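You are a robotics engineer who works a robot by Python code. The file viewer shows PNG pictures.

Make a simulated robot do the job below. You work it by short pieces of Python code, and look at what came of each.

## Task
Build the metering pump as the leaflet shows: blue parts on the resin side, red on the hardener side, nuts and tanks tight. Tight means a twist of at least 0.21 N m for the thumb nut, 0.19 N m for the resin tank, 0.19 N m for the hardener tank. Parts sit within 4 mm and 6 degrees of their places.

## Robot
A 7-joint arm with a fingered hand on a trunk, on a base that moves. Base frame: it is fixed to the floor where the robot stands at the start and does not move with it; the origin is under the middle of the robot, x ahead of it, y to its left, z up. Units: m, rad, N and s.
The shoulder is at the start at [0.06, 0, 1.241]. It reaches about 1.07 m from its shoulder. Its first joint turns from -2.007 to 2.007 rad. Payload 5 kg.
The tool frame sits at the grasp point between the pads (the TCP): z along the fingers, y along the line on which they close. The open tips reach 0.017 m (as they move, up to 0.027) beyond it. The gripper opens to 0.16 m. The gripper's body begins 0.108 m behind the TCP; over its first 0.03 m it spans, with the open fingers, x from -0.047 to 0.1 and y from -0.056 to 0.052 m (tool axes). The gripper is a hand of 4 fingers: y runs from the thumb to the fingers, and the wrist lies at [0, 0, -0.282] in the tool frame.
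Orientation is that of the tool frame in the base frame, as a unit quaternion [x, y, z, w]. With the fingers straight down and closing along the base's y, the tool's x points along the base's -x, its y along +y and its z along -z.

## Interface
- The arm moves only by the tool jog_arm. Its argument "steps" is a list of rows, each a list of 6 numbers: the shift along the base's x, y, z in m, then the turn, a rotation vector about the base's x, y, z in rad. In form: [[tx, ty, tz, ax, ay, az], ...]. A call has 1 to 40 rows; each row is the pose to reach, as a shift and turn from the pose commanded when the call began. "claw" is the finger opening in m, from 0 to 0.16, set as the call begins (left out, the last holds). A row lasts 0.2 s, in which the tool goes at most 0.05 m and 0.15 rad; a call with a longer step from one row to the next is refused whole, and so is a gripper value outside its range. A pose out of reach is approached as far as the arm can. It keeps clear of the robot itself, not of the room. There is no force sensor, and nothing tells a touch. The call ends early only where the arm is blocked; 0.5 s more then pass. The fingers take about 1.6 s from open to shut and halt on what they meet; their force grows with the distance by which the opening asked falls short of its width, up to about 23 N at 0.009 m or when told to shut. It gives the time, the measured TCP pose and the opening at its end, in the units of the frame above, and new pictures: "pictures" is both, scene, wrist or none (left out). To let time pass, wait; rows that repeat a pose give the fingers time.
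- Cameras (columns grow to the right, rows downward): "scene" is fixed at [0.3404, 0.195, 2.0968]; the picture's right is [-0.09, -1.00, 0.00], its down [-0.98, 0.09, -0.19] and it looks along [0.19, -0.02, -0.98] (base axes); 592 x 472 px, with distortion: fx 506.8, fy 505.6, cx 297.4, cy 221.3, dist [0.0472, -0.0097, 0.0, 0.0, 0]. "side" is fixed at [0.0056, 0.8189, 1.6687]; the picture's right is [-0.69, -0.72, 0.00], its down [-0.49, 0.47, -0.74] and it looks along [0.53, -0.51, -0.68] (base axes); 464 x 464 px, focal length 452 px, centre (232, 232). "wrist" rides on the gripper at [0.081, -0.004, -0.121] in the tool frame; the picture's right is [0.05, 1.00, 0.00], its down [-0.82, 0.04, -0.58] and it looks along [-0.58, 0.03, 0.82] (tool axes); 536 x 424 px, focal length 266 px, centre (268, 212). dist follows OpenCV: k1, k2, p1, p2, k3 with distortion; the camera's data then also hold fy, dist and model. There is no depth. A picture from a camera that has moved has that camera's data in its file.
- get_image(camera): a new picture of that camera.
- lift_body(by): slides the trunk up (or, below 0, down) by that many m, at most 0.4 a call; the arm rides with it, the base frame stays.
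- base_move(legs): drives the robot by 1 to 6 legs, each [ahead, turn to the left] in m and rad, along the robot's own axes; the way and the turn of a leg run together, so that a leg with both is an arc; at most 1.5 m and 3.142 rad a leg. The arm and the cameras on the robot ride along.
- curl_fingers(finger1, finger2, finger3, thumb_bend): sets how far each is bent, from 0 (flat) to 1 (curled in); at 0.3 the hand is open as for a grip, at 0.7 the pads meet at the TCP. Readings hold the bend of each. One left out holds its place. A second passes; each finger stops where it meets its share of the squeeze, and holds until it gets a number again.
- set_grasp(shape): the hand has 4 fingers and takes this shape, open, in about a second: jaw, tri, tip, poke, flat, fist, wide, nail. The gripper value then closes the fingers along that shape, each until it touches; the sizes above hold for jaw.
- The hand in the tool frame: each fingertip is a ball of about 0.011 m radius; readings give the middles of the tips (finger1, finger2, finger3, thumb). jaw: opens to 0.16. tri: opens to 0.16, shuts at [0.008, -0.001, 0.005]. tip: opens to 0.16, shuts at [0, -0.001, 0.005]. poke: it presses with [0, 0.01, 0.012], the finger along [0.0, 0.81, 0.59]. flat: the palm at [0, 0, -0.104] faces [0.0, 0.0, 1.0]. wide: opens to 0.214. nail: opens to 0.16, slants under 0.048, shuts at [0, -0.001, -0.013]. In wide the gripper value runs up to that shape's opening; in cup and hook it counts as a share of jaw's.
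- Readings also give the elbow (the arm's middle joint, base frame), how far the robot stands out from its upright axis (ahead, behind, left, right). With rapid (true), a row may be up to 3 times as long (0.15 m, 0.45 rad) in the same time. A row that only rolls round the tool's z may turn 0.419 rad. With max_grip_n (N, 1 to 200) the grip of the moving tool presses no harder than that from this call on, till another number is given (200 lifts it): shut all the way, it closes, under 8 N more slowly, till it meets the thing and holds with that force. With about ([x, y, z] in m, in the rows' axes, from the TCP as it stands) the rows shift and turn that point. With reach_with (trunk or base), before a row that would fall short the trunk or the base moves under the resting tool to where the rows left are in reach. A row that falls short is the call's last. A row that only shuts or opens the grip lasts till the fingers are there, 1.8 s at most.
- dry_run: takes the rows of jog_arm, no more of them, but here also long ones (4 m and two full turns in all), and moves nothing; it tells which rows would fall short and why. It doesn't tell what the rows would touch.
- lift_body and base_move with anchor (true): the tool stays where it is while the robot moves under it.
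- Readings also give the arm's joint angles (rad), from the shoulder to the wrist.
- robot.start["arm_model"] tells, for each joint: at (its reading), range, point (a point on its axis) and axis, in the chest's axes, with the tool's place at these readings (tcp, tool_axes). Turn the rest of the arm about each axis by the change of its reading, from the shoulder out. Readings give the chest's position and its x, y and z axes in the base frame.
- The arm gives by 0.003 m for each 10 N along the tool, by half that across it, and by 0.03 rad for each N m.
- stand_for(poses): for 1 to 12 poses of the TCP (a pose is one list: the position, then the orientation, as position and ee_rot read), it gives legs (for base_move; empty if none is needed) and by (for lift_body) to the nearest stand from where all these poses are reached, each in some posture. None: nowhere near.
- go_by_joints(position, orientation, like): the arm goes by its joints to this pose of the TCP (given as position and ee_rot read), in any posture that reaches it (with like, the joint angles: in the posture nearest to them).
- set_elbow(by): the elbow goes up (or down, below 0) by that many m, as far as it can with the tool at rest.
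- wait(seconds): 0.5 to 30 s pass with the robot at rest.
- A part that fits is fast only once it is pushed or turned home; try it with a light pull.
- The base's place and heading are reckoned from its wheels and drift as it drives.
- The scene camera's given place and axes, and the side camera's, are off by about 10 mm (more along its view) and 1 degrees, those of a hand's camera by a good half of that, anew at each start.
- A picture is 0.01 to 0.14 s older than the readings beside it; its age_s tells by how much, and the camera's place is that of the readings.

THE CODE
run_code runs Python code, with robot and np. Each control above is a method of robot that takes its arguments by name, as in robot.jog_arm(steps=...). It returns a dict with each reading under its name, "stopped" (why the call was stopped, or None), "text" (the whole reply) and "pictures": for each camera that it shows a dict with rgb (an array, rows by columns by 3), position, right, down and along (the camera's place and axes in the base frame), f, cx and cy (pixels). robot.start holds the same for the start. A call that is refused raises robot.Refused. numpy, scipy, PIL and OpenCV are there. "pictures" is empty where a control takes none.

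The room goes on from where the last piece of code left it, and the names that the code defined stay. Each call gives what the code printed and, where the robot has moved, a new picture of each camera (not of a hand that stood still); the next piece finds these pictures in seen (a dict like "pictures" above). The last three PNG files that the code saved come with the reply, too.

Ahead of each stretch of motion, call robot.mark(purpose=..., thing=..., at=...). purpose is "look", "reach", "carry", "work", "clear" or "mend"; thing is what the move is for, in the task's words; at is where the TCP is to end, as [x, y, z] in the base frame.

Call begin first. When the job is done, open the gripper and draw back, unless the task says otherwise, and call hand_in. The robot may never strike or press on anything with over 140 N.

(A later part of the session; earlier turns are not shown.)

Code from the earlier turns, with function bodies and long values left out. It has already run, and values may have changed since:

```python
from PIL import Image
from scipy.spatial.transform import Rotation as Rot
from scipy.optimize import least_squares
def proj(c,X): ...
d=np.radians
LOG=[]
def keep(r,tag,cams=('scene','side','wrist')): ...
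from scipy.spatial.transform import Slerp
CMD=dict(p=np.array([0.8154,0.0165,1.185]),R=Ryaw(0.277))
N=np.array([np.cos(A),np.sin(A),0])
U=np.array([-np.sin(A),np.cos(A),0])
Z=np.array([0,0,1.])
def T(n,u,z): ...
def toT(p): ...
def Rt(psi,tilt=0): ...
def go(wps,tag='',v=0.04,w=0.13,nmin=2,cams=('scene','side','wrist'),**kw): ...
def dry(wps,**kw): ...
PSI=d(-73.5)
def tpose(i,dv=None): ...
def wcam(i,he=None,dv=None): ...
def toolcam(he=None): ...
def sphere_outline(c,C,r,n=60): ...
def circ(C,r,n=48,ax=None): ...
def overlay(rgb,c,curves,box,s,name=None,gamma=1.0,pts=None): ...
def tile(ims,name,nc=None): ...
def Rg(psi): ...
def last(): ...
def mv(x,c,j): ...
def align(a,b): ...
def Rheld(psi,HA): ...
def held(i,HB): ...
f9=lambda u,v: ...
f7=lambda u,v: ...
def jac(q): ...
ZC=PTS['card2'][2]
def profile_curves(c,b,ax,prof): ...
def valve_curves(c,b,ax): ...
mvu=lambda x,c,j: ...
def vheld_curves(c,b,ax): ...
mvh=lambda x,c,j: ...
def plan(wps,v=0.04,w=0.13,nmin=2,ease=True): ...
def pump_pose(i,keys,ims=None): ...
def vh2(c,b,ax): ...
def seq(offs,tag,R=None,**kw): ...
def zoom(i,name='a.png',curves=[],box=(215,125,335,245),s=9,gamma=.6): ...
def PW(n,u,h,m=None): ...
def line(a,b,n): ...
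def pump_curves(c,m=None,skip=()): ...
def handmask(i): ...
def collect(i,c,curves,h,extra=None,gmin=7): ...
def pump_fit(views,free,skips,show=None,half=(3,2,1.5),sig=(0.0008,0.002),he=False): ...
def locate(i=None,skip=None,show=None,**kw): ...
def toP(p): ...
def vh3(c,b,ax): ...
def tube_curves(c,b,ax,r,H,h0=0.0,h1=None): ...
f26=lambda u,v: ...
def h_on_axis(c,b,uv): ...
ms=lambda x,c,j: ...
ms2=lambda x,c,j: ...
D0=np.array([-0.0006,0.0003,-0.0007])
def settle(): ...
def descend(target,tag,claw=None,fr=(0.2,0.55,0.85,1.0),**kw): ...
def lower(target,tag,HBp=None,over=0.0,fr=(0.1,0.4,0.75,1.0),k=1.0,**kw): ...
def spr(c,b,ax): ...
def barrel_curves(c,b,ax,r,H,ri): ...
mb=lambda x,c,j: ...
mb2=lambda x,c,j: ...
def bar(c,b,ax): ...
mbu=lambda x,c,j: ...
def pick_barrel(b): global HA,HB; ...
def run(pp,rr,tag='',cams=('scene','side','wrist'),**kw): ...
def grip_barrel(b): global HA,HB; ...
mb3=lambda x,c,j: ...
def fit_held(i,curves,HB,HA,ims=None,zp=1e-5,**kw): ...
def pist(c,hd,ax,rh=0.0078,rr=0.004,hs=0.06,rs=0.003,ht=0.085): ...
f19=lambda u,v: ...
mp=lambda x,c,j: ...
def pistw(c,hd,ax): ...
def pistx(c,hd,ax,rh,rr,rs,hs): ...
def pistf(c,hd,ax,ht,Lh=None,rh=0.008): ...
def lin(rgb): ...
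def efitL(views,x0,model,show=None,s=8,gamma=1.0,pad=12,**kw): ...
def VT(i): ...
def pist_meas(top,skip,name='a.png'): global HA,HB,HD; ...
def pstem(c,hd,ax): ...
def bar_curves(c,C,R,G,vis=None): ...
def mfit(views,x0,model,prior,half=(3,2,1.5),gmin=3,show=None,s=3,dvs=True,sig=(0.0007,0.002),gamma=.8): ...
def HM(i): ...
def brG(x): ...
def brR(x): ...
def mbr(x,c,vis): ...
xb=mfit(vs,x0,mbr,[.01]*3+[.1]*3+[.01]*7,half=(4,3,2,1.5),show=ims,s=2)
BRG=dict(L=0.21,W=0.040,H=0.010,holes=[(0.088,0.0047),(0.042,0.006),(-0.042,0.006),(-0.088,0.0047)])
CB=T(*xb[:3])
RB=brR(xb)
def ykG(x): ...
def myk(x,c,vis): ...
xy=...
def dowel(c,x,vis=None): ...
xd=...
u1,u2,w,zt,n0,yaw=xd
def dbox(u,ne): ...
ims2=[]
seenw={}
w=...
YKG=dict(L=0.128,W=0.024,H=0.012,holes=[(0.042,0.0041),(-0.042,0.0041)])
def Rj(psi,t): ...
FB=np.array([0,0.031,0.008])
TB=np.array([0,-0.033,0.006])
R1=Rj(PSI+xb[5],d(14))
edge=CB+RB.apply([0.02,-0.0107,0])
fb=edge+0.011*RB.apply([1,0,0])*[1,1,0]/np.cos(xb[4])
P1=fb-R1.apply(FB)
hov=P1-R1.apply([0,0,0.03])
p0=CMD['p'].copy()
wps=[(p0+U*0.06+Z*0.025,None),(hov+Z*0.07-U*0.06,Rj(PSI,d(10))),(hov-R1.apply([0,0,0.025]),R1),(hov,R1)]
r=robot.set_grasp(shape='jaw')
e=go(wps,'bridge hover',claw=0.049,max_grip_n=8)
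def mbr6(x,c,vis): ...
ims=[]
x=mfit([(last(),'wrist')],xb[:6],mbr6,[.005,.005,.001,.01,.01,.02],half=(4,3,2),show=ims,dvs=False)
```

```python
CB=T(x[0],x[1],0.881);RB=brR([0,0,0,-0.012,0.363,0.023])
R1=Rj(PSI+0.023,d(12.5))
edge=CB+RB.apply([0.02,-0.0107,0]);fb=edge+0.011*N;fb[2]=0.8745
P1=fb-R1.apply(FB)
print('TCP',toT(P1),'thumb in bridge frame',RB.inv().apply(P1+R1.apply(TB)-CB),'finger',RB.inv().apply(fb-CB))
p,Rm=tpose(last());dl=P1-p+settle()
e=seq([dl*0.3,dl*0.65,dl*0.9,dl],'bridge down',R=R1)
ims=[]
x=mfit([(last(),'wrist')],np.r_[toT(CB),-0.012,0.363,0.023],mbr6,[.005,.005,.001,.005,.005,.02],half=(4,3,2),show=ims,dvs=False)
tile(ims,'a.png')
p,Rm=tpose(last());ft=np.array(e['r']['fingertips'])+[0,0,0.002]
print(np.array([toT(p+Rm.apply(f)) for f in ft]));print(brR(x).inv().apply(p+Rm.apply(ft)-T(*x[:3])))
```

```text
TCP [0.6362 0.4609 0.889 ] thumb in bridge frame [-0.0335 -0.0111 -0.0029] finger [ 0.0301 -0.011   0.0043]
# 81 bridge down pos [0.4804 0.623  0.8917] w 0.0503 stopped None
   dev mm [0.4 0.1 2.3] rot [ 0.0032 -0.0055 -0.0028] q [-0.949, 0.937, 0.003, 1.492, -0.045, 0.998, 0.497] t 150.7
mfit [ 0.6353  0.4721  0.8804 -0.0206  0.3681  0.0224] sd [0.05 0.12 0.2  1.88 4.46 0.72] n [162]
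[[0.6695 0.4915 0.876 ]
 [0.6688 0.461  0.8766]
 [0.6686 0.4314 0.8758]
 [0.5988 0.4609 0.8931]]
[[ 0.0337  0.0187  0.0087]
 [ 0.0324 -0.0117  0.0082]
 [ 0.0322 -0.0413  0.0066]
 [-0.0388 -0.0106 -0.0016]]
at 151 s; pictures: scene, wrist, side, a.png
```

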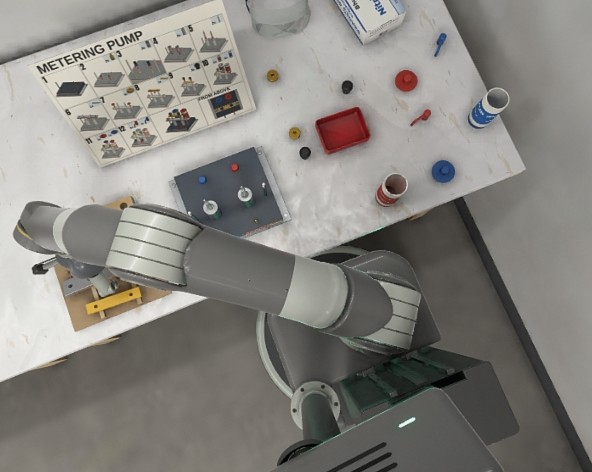

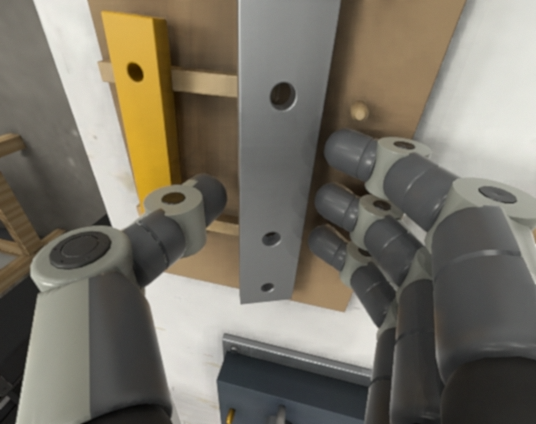

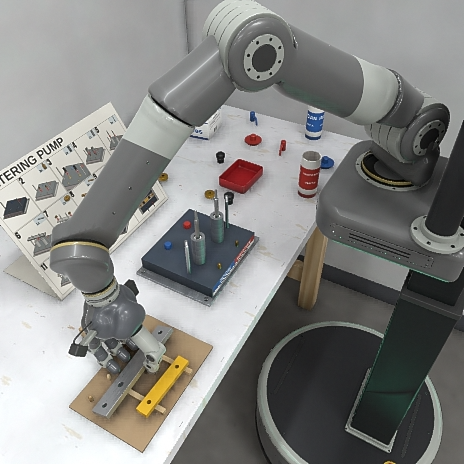

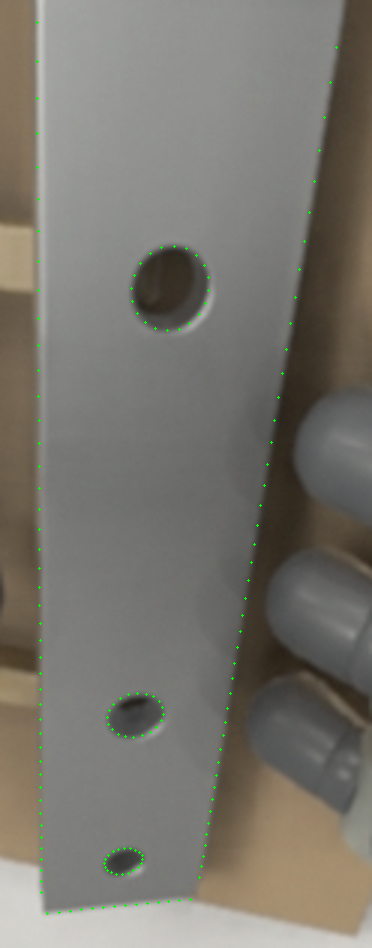

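```python
i=last();c=toolcam();ft=np.array(LOG[i]['r']['fingertips'])
def tipsm(x,c,j):
    L=[]
    for k in range(3):
        o=sphere_outline(c,np.array([ft[k][0]+x[0],x[3+k],x[1]]),x[2],120);uv=proj(c,o);m=np.argmax(-uv[:,0]-0.4*uv[:,1]);L.append(o[np.arange(m-21,m+22,2)%119])
    return L
ims=[]
xx=efitL([VT(i)],[0,0.008,0.011,0.035,0.034,0.034],tipsm,half=(4,3,2),gmin=2,show=ims,s=7)
def thm(x,c,j):
    o=sphere_outline(c,np.array([xx[0],x[0],x[1]]),x[2],120);uv=proj(c,o);m=np.argmax(uv[:,0]-0.4*uv[:,1]);return [o[np.arange(m-21,m+22,2)%119]]
xt=efitL([VT(i)],[-0.038,0.006,0.013],thm,half=(4,3,2),gmin=2,show=ims,s=7)
print(ft);tile(ims,'a.png')
zoom(i,'b.png',[],box=(130,100,440,300),s=5,gamma=.7);
```

```text
fit [0.0011 0.0076 0.0105 0.0343 0.0341 0.0345] sd mm [0.21 0.37 0.19 0.24 0.24 0.3 ] med px 0.12
fit [-0.0365  0.0048  0.0114] sd mm [0.28 0.22 0.26] med px 0.08
[[ 0.0296  0.0357  0.006 ]
 [-0.0008  0.0343  0.0057]
 [-0.0304  0.0337  0.0066]
 [ 0.0005 -0.0376  0.0044]]
at 151 s; pictures: a.png, b.png
```

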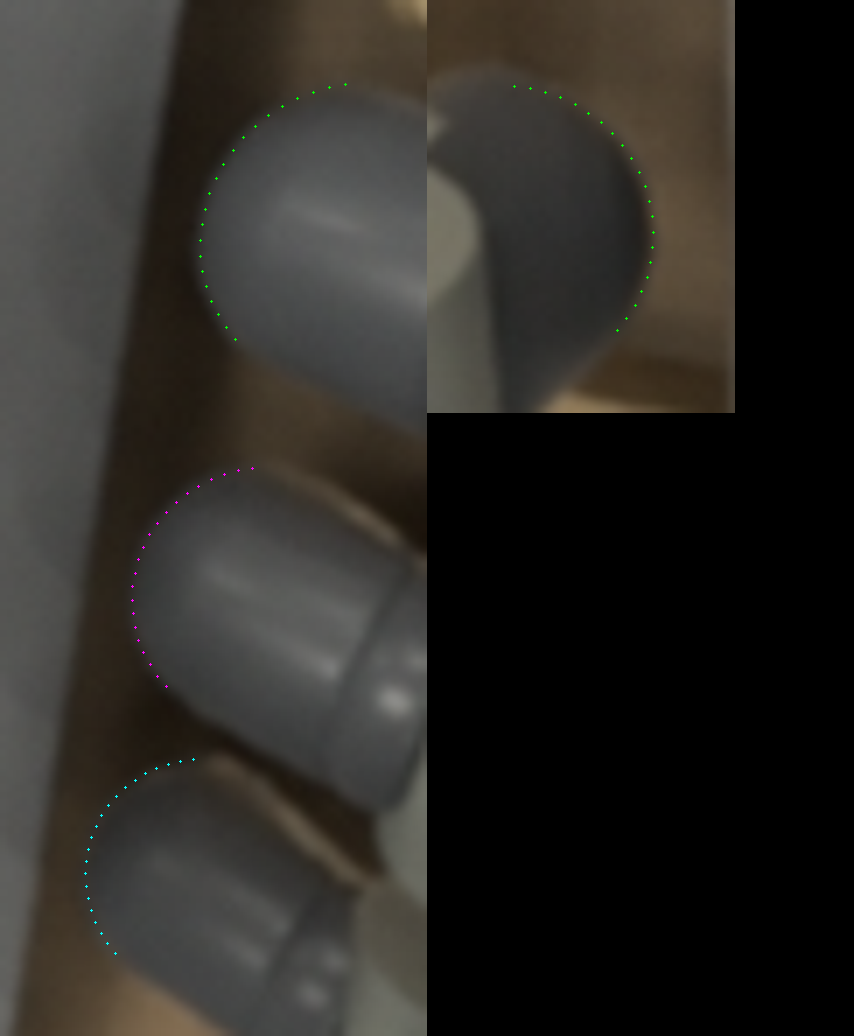

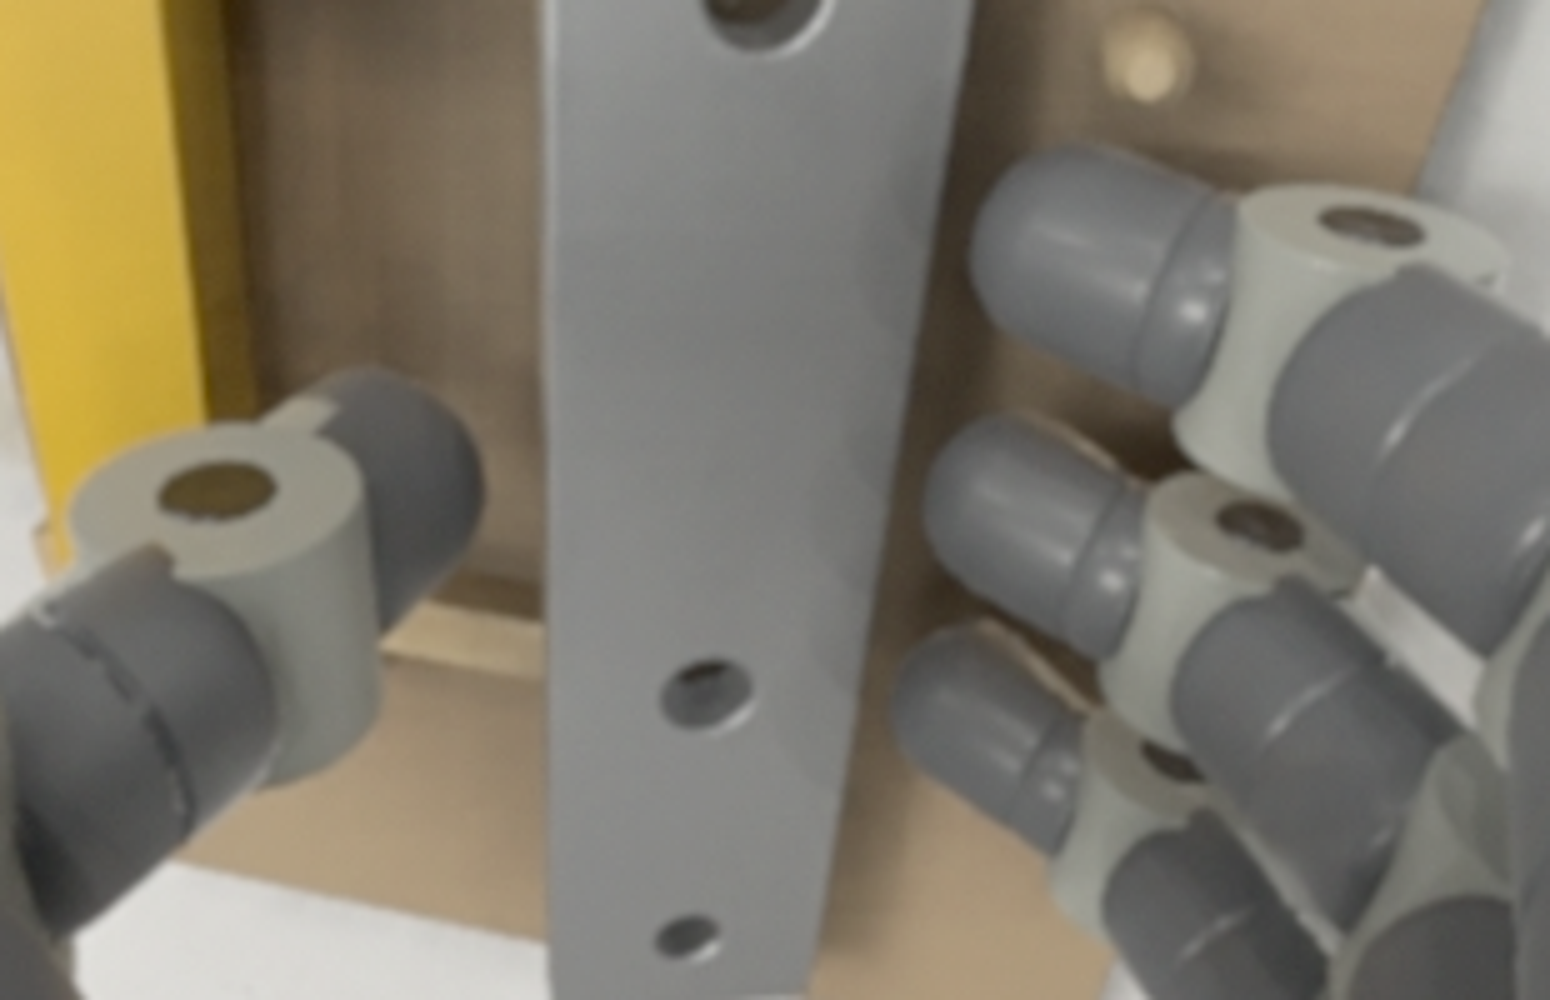

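```python
def THC(w): return np.array([0.0007,-0.0125-w/2,0.0058])
def FIC(w): return np.array([0.001,0.0092+w/2,0.0076])
psB=PSI+0.023;UG=0.461
def tf_pose(th,fz,w):
    """thumb centre (n,z), finger height fz, opening w"""
    v=FIC(w)-THC(w);L=np.hypot(v[1],v[2]);t=np.arcsin((th[1]-fz)/L)-np.arctan2(v[2],v[1]);R=Rj(psB,t)
    p=T(th[0],UG,th[1])-R.apply(THC(w));return p,R,t
w2=0.038
pa,Ra,ta=tf_pose((0.6115,0.9015),0.880,w2)
print(np.degrees(ta),toT(pa),toT(pa+Ra.apply(FIC(w2))),toT(pa+Ra.apply(FIC(0.05))),toT(pa+Ra.apply(THC(0.05))))
robot.mark(purpose='work',thing='bridge: tip it level on its bars',at=list(pa))
e=go([(pa-D0,Ra)],'thumb over edge',nmin=3)
p,Rm=tpose(last());print(toT(p+Rm.apply(THC(0.05))),toT(p+Rm.apply(FIC(0.05))))
x=mfit([(last(),'wrist')],x,mbr6,[.005,.005,.001,.005,.005,.02],half=(3,2),dvs=False)
```

```text
19.37139178245325 [0.6431 0.461  0.8965] [0.6672 0.4626 0.88  ] [0.6729 0.4627 0.878 ] [0.6058 0.4609 0.9035]
# 82 thumb over edge pos [0.4851 0.6239 0.8956] w 0.0498 stopped None
   dev mm [-1.2 -0.5 -1.6] rot [-0.0006 -0.0004 -0.0027] q [-0.871, 0.991, 0.047, 1.391, -0.061, 1.168, 0.382] t 151.8
[0.6047 0.4598 0.9027] [0.6717 0.4616 0.8772]
mfit [ 0.6341  0.4724  0.8793 -0.0243  0.3701  0.0261] sd [0.07 0.14 0.2  1.84 4.61 0.86] n [161]
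at 152 s; pictures: scene, wrist, side
```

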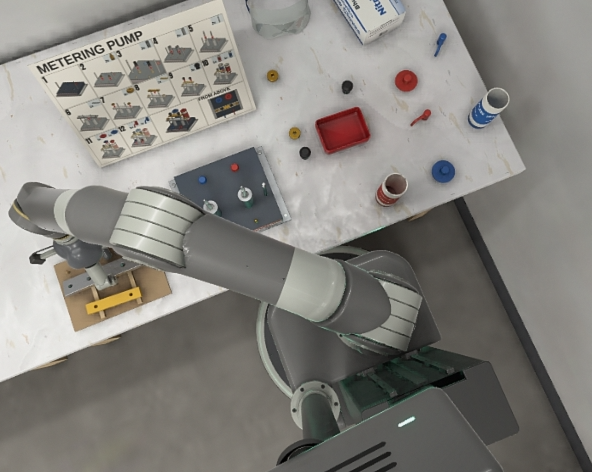

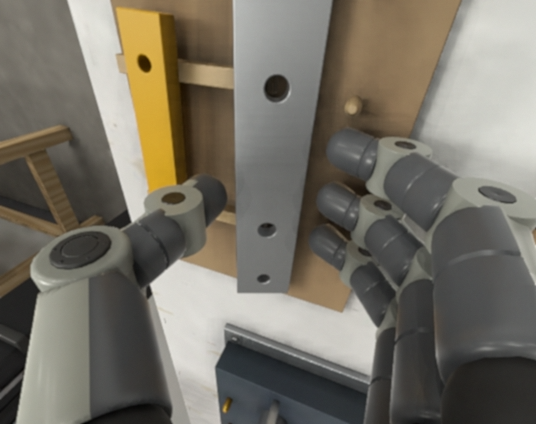

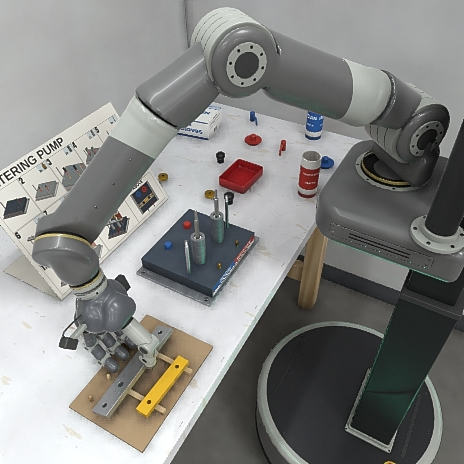

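```python
pb,Rb,tb=tf_pose((0.6085,0.894),0.8785,w2)
print(np.degrees(tb),toT(pb+Rb.apply(FIC(w2))))
e=go([(pb-D0,Rb)],'level',nmin=4,claw=w2)
p,Rm=tpose(last());w_=e['r']['width'];print(toT(p+Rm.apply(THC(w_))),toT(p+Rm.apply(FIC(w_))),e['r']['fingertips'])
ims=[]
x=mfit([(last(),'wrist')],[0.632,0.4722,0.8828,0,0,0.023],mbr6,[.005,.005,.003,.02,.2,.02],half=(5,4,3,2),dvs=False,show=ims)
tile(ims,'a.png')
```

```text
13.314212722990728 [0.6662 0.4626 0.8785]
# 83 level pos [0.483  0.6244 0.8934] w 0.0388 stopped None
   dev mm [-0.8  0.7  0.3] rot [-0.0019  0.0026 -0.0049] q [-0.93, 0.946, 0.012, 1.471, -0.051, 1.033, 0.475] t 153.1
[0.608  0.4609 0.895 ] [0.6664 0.4623 0.8791] [[0.0305, 0.0288, 0.0058], [-0.0001, 0.0299, 0.0065], [-0.0309, 0.0296, 0.006], [0.0006, -0.0301, 0.0046]]
mfit [ 0.6346  0.4738  0.8852  0.0023  0.4265 -0.0028] sd [ 0.16  0.27  0.66  5.1  14.94  1.87] n [44]
at 153 s; pictures: scene, wrist, side, a.png
```

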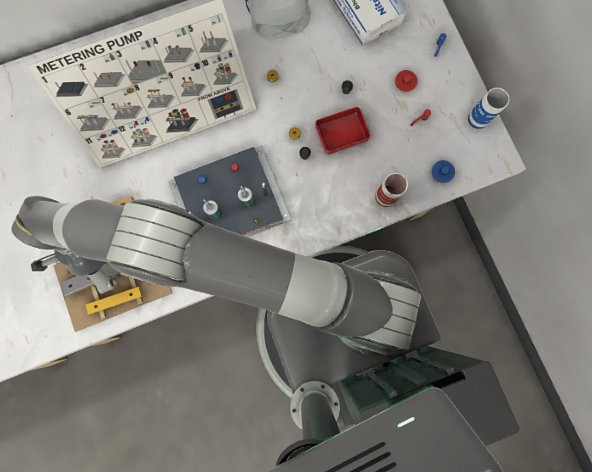

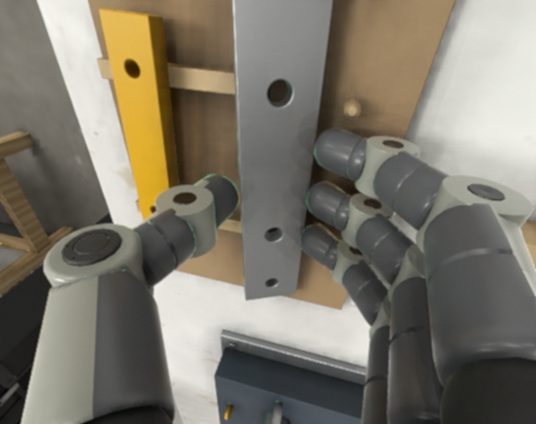

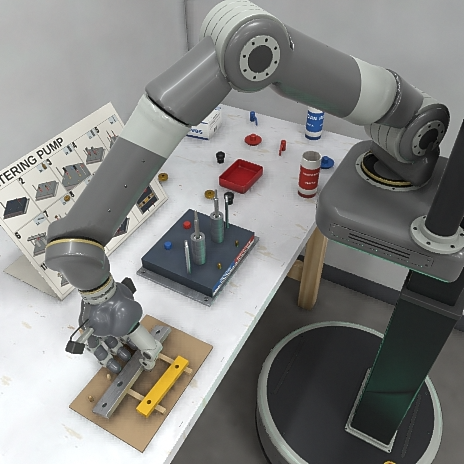

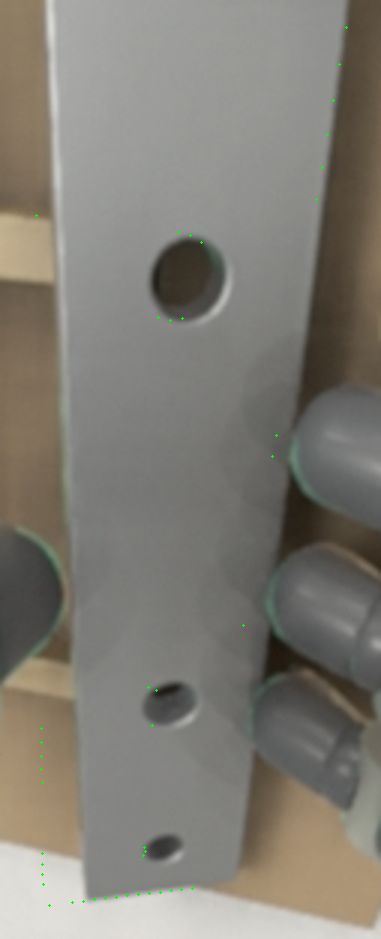

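```python
def bar_init(c,pix,x0,G=BRG,prior=[.02,.02,.002,.02,.2,.1]):
    """pix: list of ((b,a,m) local point, (u,v))"""
    x0=np.array(x0,float)
    f=lambda x:np.r_[np.concatenate([proj(c,T(*x[:3])+brR(x).apply(P))-uv for P,uv in pix]),(x-x0)/prior]
    return least_squares(f,x0).x
i=last();c=wcam(i)
xi=bar_init(c,[((0,0.042,0),(279,92)),((0,-0.042,0),(274,234)),((0,-0.088,0),(271,283)),((-0.02,-0.105,0),(246,299)),((0.02,-0.105,0),(295,293))],[0.637,0.4722,0.88,-0.02,0.37,0.04])
print(xi)
ims=[]
x=mfit([(last(),'wrist')],xi,mbr6,[.005,.005,.003,.02,.2,.02],half=(3,2,1.5),dvs=False,show=ims)
ims.append(zoom(i,None,[],box=(130,0,400,320),s=3,gamma=.7))
tile(ims,'a.png')
p,Rm=tpose(i);ft=np.array(e['r']['fingertips'])+[0.001,0,0.0015]
print(brR(x).inv().apply(p+Rm.apply(ft)-T(*x[:3])))
ims=[Image.fromarray(LOG[k]['pics']['side']['rgb']).crop((70,300,210,440)).resize((840,840),Image.BICUBIC) for k in (82,83)]
tile(ims,'c.png')
```

```text
[ 0.6381  0.4728  0.8795 -0.0034  0.3952  0.0554]
mfit [ 0.638   0.4726  0.8796 -0.0034  0.4214  0.052 ] sd [ 0.08  0.12  0.29  2.7  10.58  0.85] n [138]
[[ 0.0266  0.0187  0.0117]
 [ 0.0269 -0.0119  0.0107]
 [ 0.0257 -0.0427  0.0107]
 [-0.0323 -0.0093  0.0016]]
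at 153 s; pictures: a.png, c.png
```

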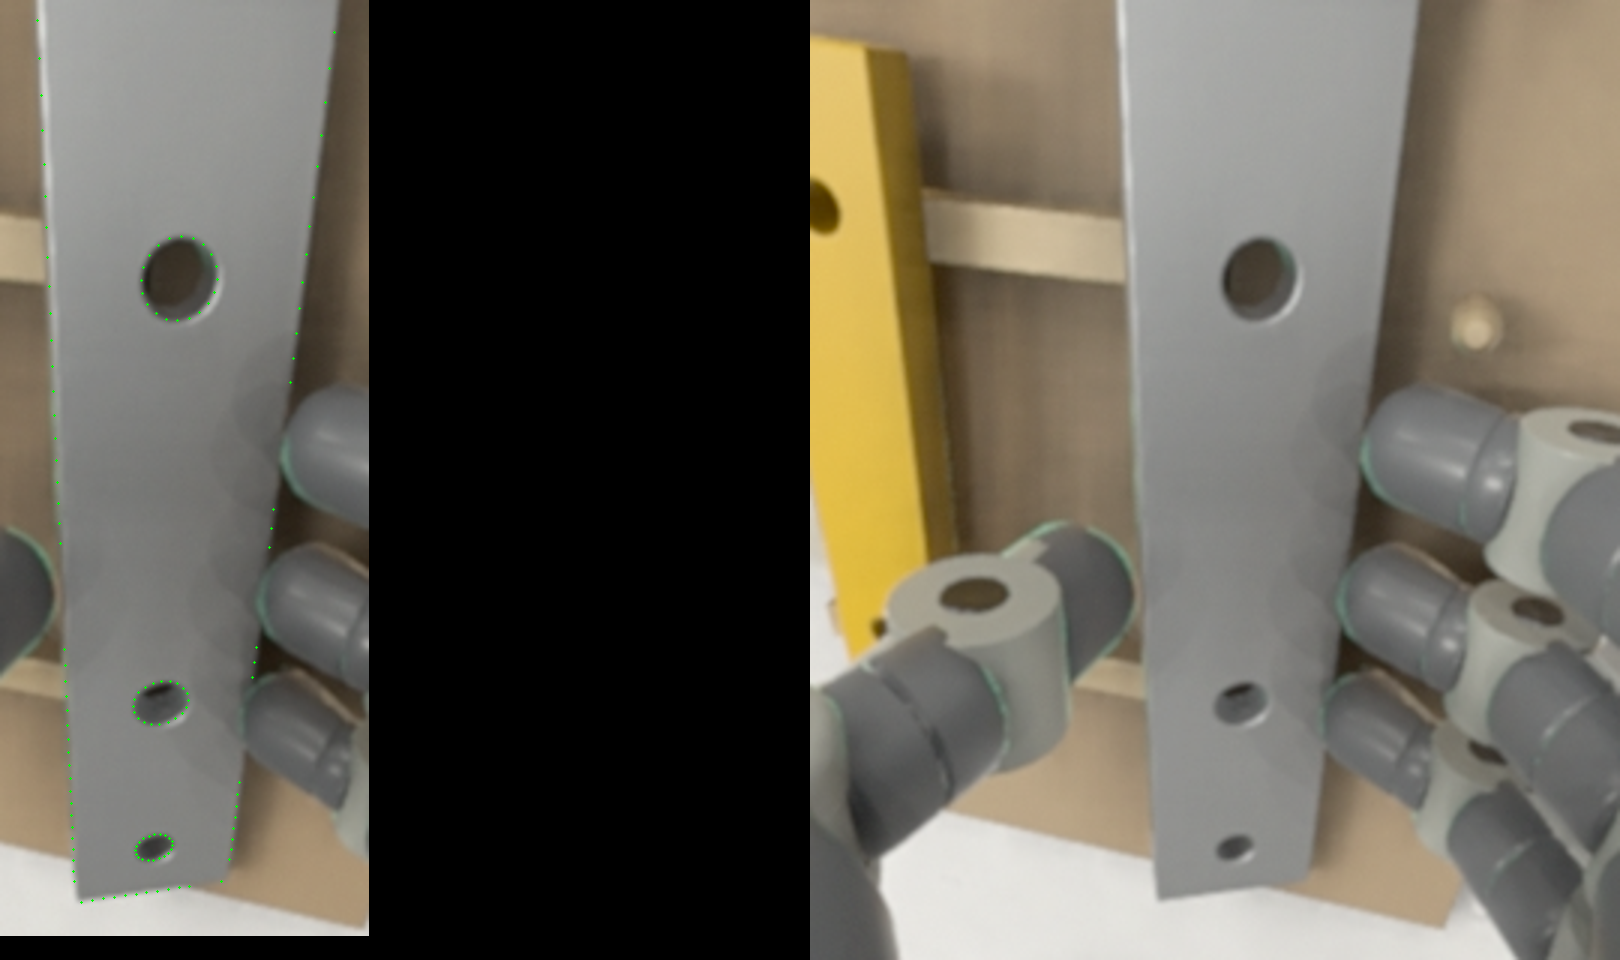

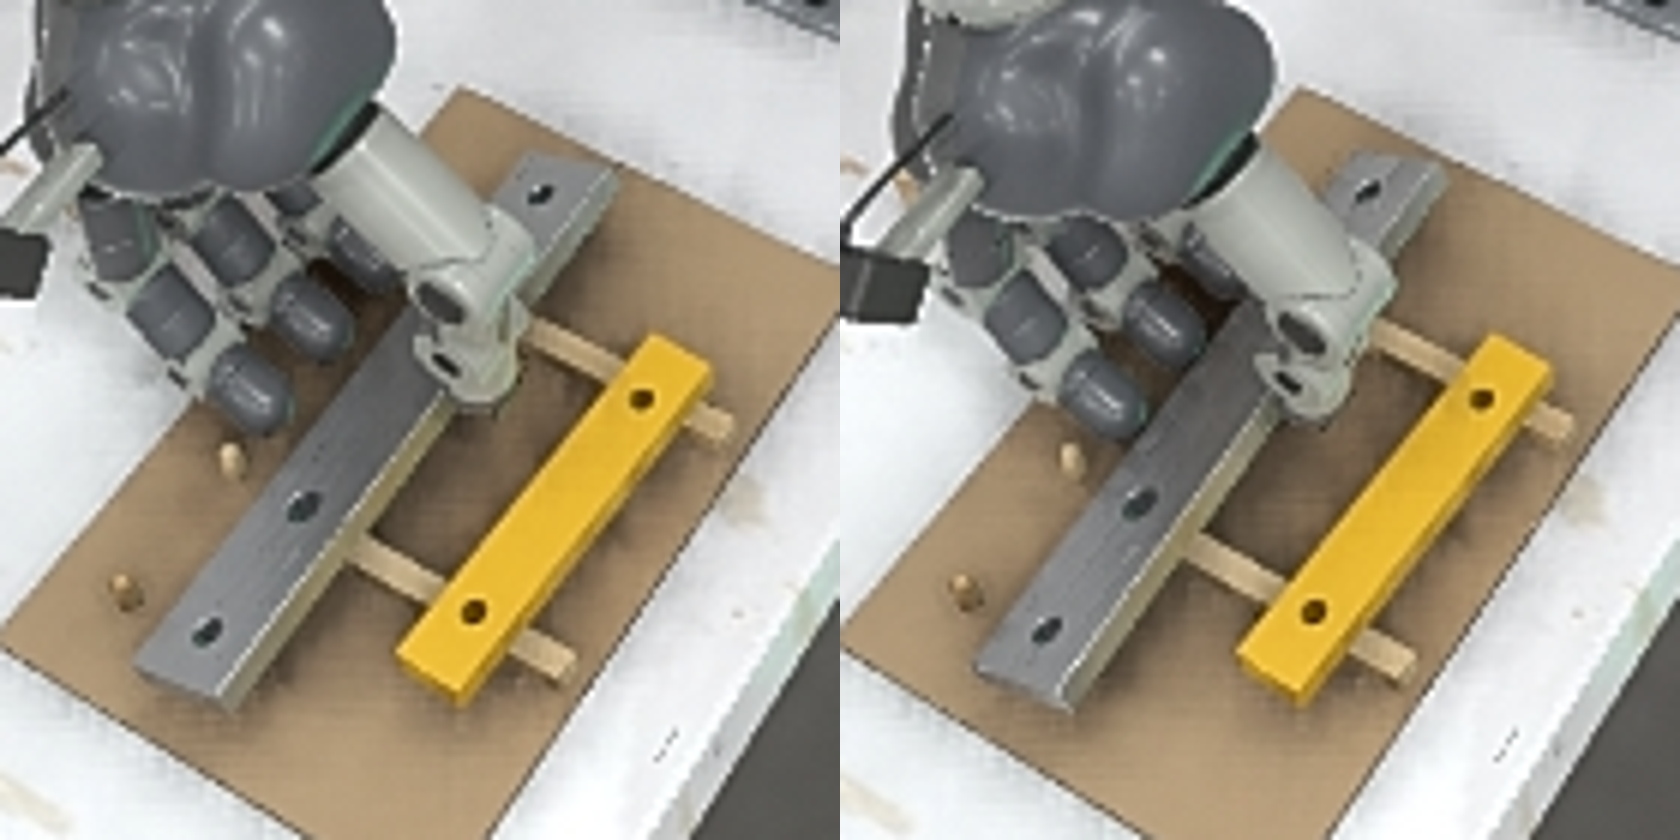

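```python
psB=PSI+0.035;w3=0.029
Cb=T(*x[:3]);Rbb=brR([0,0,0,x[3],0.41,x[5]]);edge=toT(Cb+Rbb.apply([-0.02,UG-x[1],0]));print('front top edge',edge)
th1=(edge[0]+0.006,edge[2]+0.0145)
pa,Ra,ta=tf_pose(th1,0.8815,w3)
print(np.degrees(ta),'closed',toT(pa+Ra.apply(THC(w3))),toT(pa+Ra.apply(FIC(w3))),'open',toT(pa+Ra.apply(THC(w2))),toT(pa+Ra.apply(FIC(w2))))
robot.mark(purpose='mend',thing='bridge: tip it level on its bars',at=list(pa))
p0=CMD['p'].copy()
pp=np.array([p0+Z*0.005,(p0+pa-D0)/2+Z*0.005,pa-D0+Z*0.001,pa-D0]);rr=Slerp([0,1],Rot.concatenate([CMD['R'],Ra]))([0.4,0.8,1,1])
e=run(pp,rr,'thumb over top')
p,Rm=tpose(last());w_=e['r']['width'];print(toT(p+Rm.apply(THC(w_))),toT(p+Rm.apply(FIC(w_))))
ims=[]
x=mfit([(last(),'wrist')],x,mbr6,[.005,.005,.003,.02,.2,.02],half=(4,3,2,1.5),dvs=False,show=ims);tile(ims,'a.png')
```

```text
front top edge [0.6203 0.4601 0.8876]
21.925501793443168 closed [0.6263 0.461  0.9021] [0.6727 0.4629 0.8815] open [0.6222 0.4609 0.9038] [0.6768 0.4631 0.8798]
# 84 thumb over top pos [0.4959 0.6278 0.8967] w 0.0387 stopped None
   dev mm [-0.3  0.2 -1.4] rot [-0.0023  0.005   0.0058] q [-0.841, 1.037, 0.059, 1.307, -0.091, 1.269, 0.319] t 154.1
[0.6225 0.4597 0.9038] [0.6777 0.4622 0.8793]
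mfit [ 0.6377  0.4709  0.8791 -0.0097  0.412   0.0519] sd [ 0.09  0.15  0.22  2.05 13.55  1.05] n [148]
at 154 s; pictures: scene, wrist, side, a.png
```

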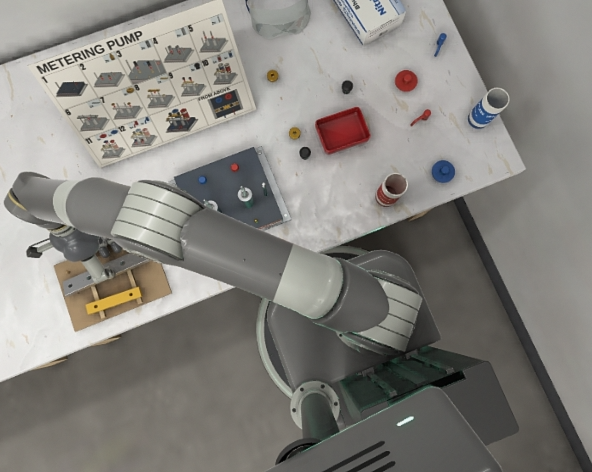

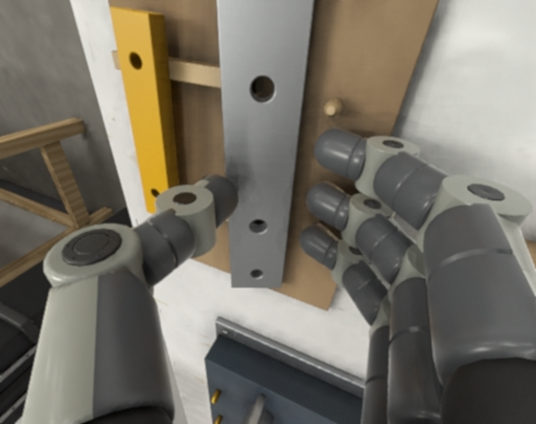

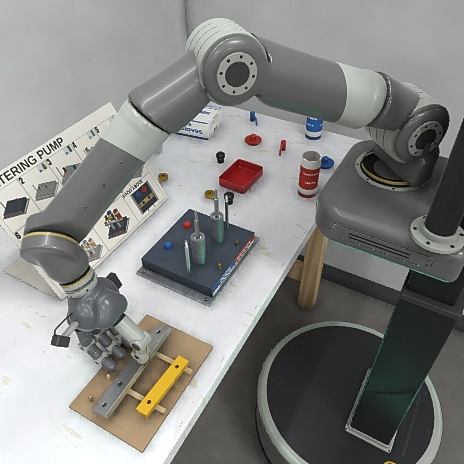

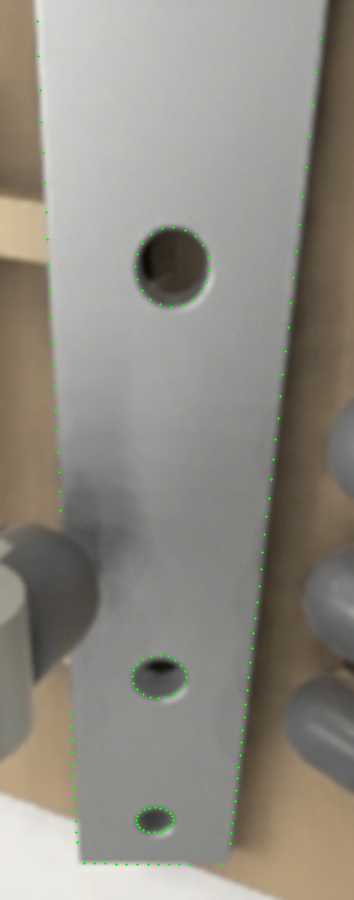

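```python
pb,Rb,tb=tf_pose((0.6195,0.8942),0.8780,w3)
print(np.degrees(tb),toT(pb+Rb.apply(FIC(w3))))
e=go([(pb-D0,Rb)],'level2',nmin=4,claw=w3)
p,Rm=tpose(last());w_=e['r']['width'];print(toT(p+Rm.apply(THC(w_))),toT(p+Rm.apply(FIC(w_))),e['r']['fingertips'])
ims=[]
x=mfit([(last(),'wrist')],[0.634,0.4722,0.8828,0,0,0.05],mbr6,[.005,.005,.003,.02,.2,.02],half=(5,4,3,2),dvs=False,show=ims)
tile(ims,'a.png')
```

```text
16.588819726800622 [0.6675 0.463  0.878 ]
# 85 level2 pos [0.4896 0.6257 0.8949] w 0.0273 stopped None
   dev mm [-0.4 -0.   2.1] rot [0.0014 0.0012 0.0026] q [-0.89, 0.979, 0.035, 1.408, -0.066, 1.117, 0.405] t 155.3
[0.6208 0.4604 0.8963] [0.6672 0.4624 0.8805] [[0.0301, 0.0257, 0.0071], [0.0006, 0.0243, 0.007], [-0.0302, 0.0251, 0.0074], [0.0004, -0.0263, 0.0044]]
mfit [ 0.6358  0.471   0.8825 -0.0124 -0.0233  0.0724] sd [0.09 0.17 0.35 2.75 9.55 0.99] n [145]
at 155 s; pictures: scene, wrist, side, a.png
```

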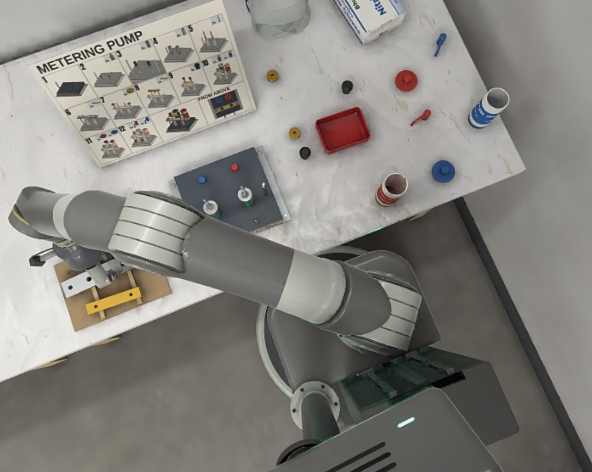

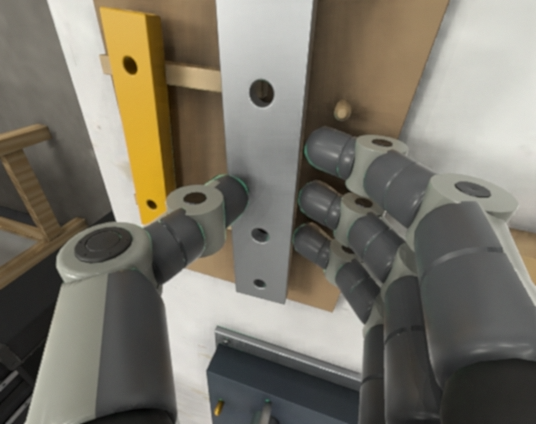

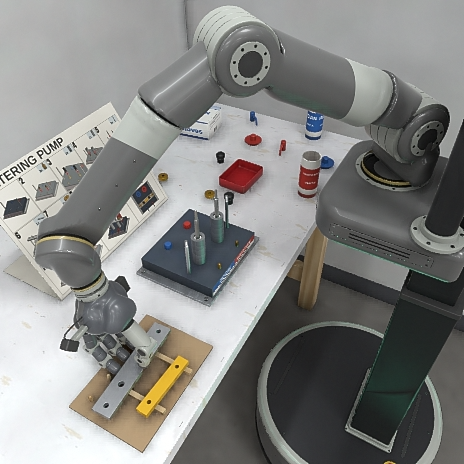

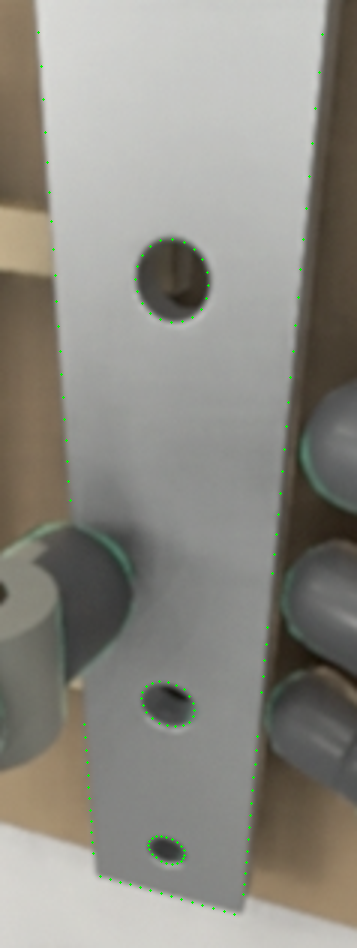

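```python
o=-0.0105*N
e=seq([o*0.15+Z*0.001,o*0.5+Z*0.0012,o*0.85+Z*0.0012,o+Z*0.0012],'push')
p,Rm=tpose(last());w_=e['r']['width'];print(toT(p+Rm.apply(THC(w_))),toT(p+Rm.apply(FIC(w_))),e['r']['fingertips'])
ims=[]
x=mfit([(last(),'wrist')],[0.626,0.4715,0.8828,0,0,0.045],mbr6,[.005,.005,.003,.02,.2,.02],half=(5,4,3,2),dvs=False,show=ims)
def myk6(x,c,vis): return bar_curves(c,T(*x[:3]),brR(x),YKG,vis)
xk=mfit([(last(),'wrist')],np.r_[xy[:3],0,0,xy[5]],myk6,[.005,.005,.001,.005,.005,.02],half=(4,3,2),dvs=False,show=ims)
tile(ims,'a.png')
```

```text
# 86 push pos [0.4804 0.6209 0.8941] w 0.0294 stopped None
   dev mm [ 0.5 -1.9  0.1] rot [0.0014 0.0012 0.0026] q [-0.899, 0.963, 0.038, 1.443, -0.056, 1.093, 0.419] t 156.6
[0.6087 0.459  0.8965] [0.6571 0.4612 0.8802] [[0.0308, 0.0249, 0.0064], [-0.0003, 0.0262, 0.007], [-0.0296, 0.0259, 0.006], [0.0001, -0.0287, 0.0042]]
mfit [ 0.6269  0.4704  0.882  -0.0124 -0.0221  0.043 ] sd [ 0.08  0.17  0.35  2.9  10.71  0.99] n [151]
mfit [ 0.5612  0.4747  0.883  -0.0023 -0.0006 -0.0425] sd [0.3  0.06 0.43 4.52 3.84 3.58] n [124]
at 157 s; pictures: scene, wrist, side, a.png
```

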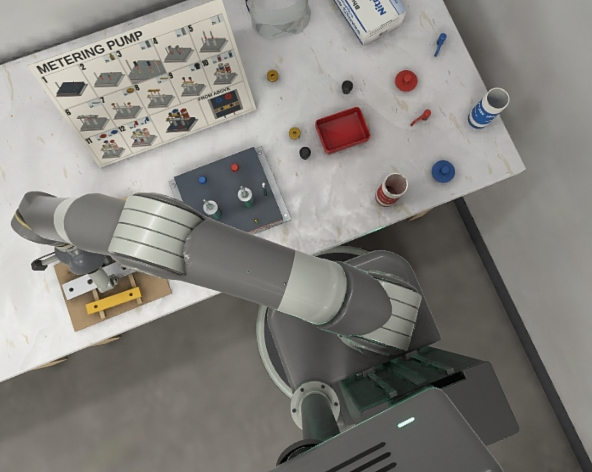

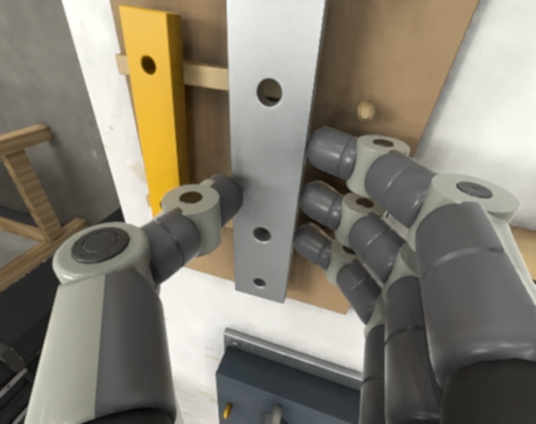

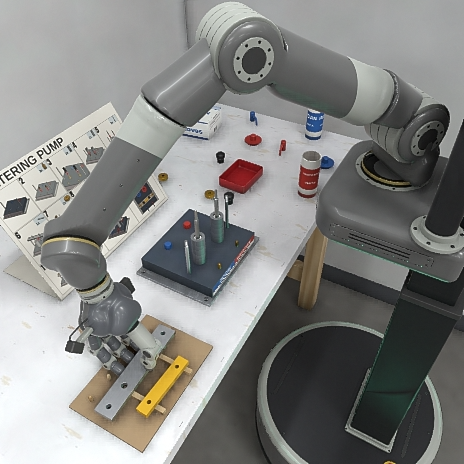

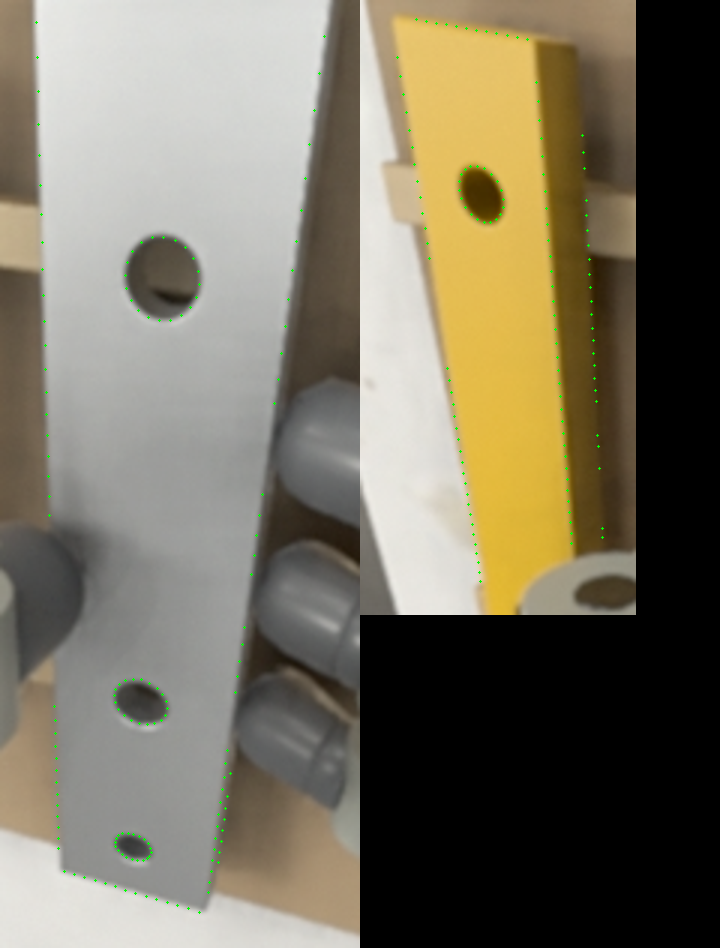

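```python
e=seq([-0.0015*N,-0.0027*N],'push2')
x=mfit([(last(),'wrist')],x-np.r_[0.0025,0,0,0,0,0],mbr6,[.005,.005,.001,.01,.02,.02],half=(4,3,2),dvs=False)
p,Rm=tpose(last());w_=e['r']['width'];print(toT(p+Rm.apply(THC(w_))),toT(p+Rm.apply(FIC(w_))))
w4=0.047;psB=PSI+x[5];UG=0.4655
nf=x[0]-x[5]*(UG-x[1])-0.02
robot.mark(purpose='reach',thing='bridge',at=list(T(x[0],UG,0.886)))
pa,Ra,ta=tf_pose((nf-0.0135,0.8935),0.880,w4)
print(np.degrees(ta),toT(pa+Ra.apply(THC(w4))),toT(pa+Ra.apply(FIC(w4))))
e=go([(pa-D0,Ra)],'thumb off',claw=w4,nmin=3)
p,Rm=tpose(last());w_=e['r']['width'];print(toT(p+Rm.apply(THC(w_))),toT(p+Rm.apply(FIC(w_))),e['r']['fingertips'])
ims=[]
x=mfit([(last(),'wrist')],x,mbr6,[.005,.005,.001,.02,.1,.02],half=(4,3,2),dvs=False,show=ims)
xk=mfit([(last(),'wrist')],np.r_[xy[:3],0,0,xy[5]],myk6,[.005,.005,.0005,.005,.005,.02],half=(4,3,2),dvs=False,show=ims)
tile(ims,'a.png')
```

```text
# 87 push2 pos [0.4779 0.6203 0.8927] w 0.0303 stopped None
   dev mm [ 0.6 -1.7 -1.3] rot [0.0014 0.0012 0.0026] q [-0.899, 0.963, 0.038, 1.447, -0.054, 1.089, 0.421] t 157.2
mfit [ 0.6254  0.4704  0.8815 -0.0124 -0.0221  0.0358] sd [0.07 0.15 0.3  2.4  8.92 0.91] n [150]
[0.6063 0.4589 0.8958] [0.6556 0.461  0.8792]
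9.827950065501994 [0.5921 0.4655 0.8935] [0.6594 0.4682 0.88  ]
# 88 thumb off pos [0.4696 0.6253 0.8929] w 0.0478 stopped None
   dev mm [-1.3  0.2 -0.9] rot [ 0.0003  0.0022 -0.0015] q [-0.986, 0.916, -0.005, 1.525, -0.052, 0.949, 0.539] t 158.3
[0.5912 0.4654 0.8931] [0.6593 0.4681 0.8792] [[0.0303, 0.034, 0.0063], [-0.0002, 0.034, 0.0061], [-0.0302, 0.0342, 0.0055], [-0.0002, -0.037, 0.0042]]
mfit [ 0.6273  0.4702  0.8813 -0.0137 -0.0142  0.0328] sd [ 0.04  0.15  0.23  1.91 11.04  0.73] n [162]
mfit [ 0.5631  0.4749  0.8835 -0.0026 -0.0065 -0.0409] sd [0.19 0.06 0.31 4.51 4.03 3.02] n [114]
at 158 s; pictures: scene, wrist, side, a.png
```

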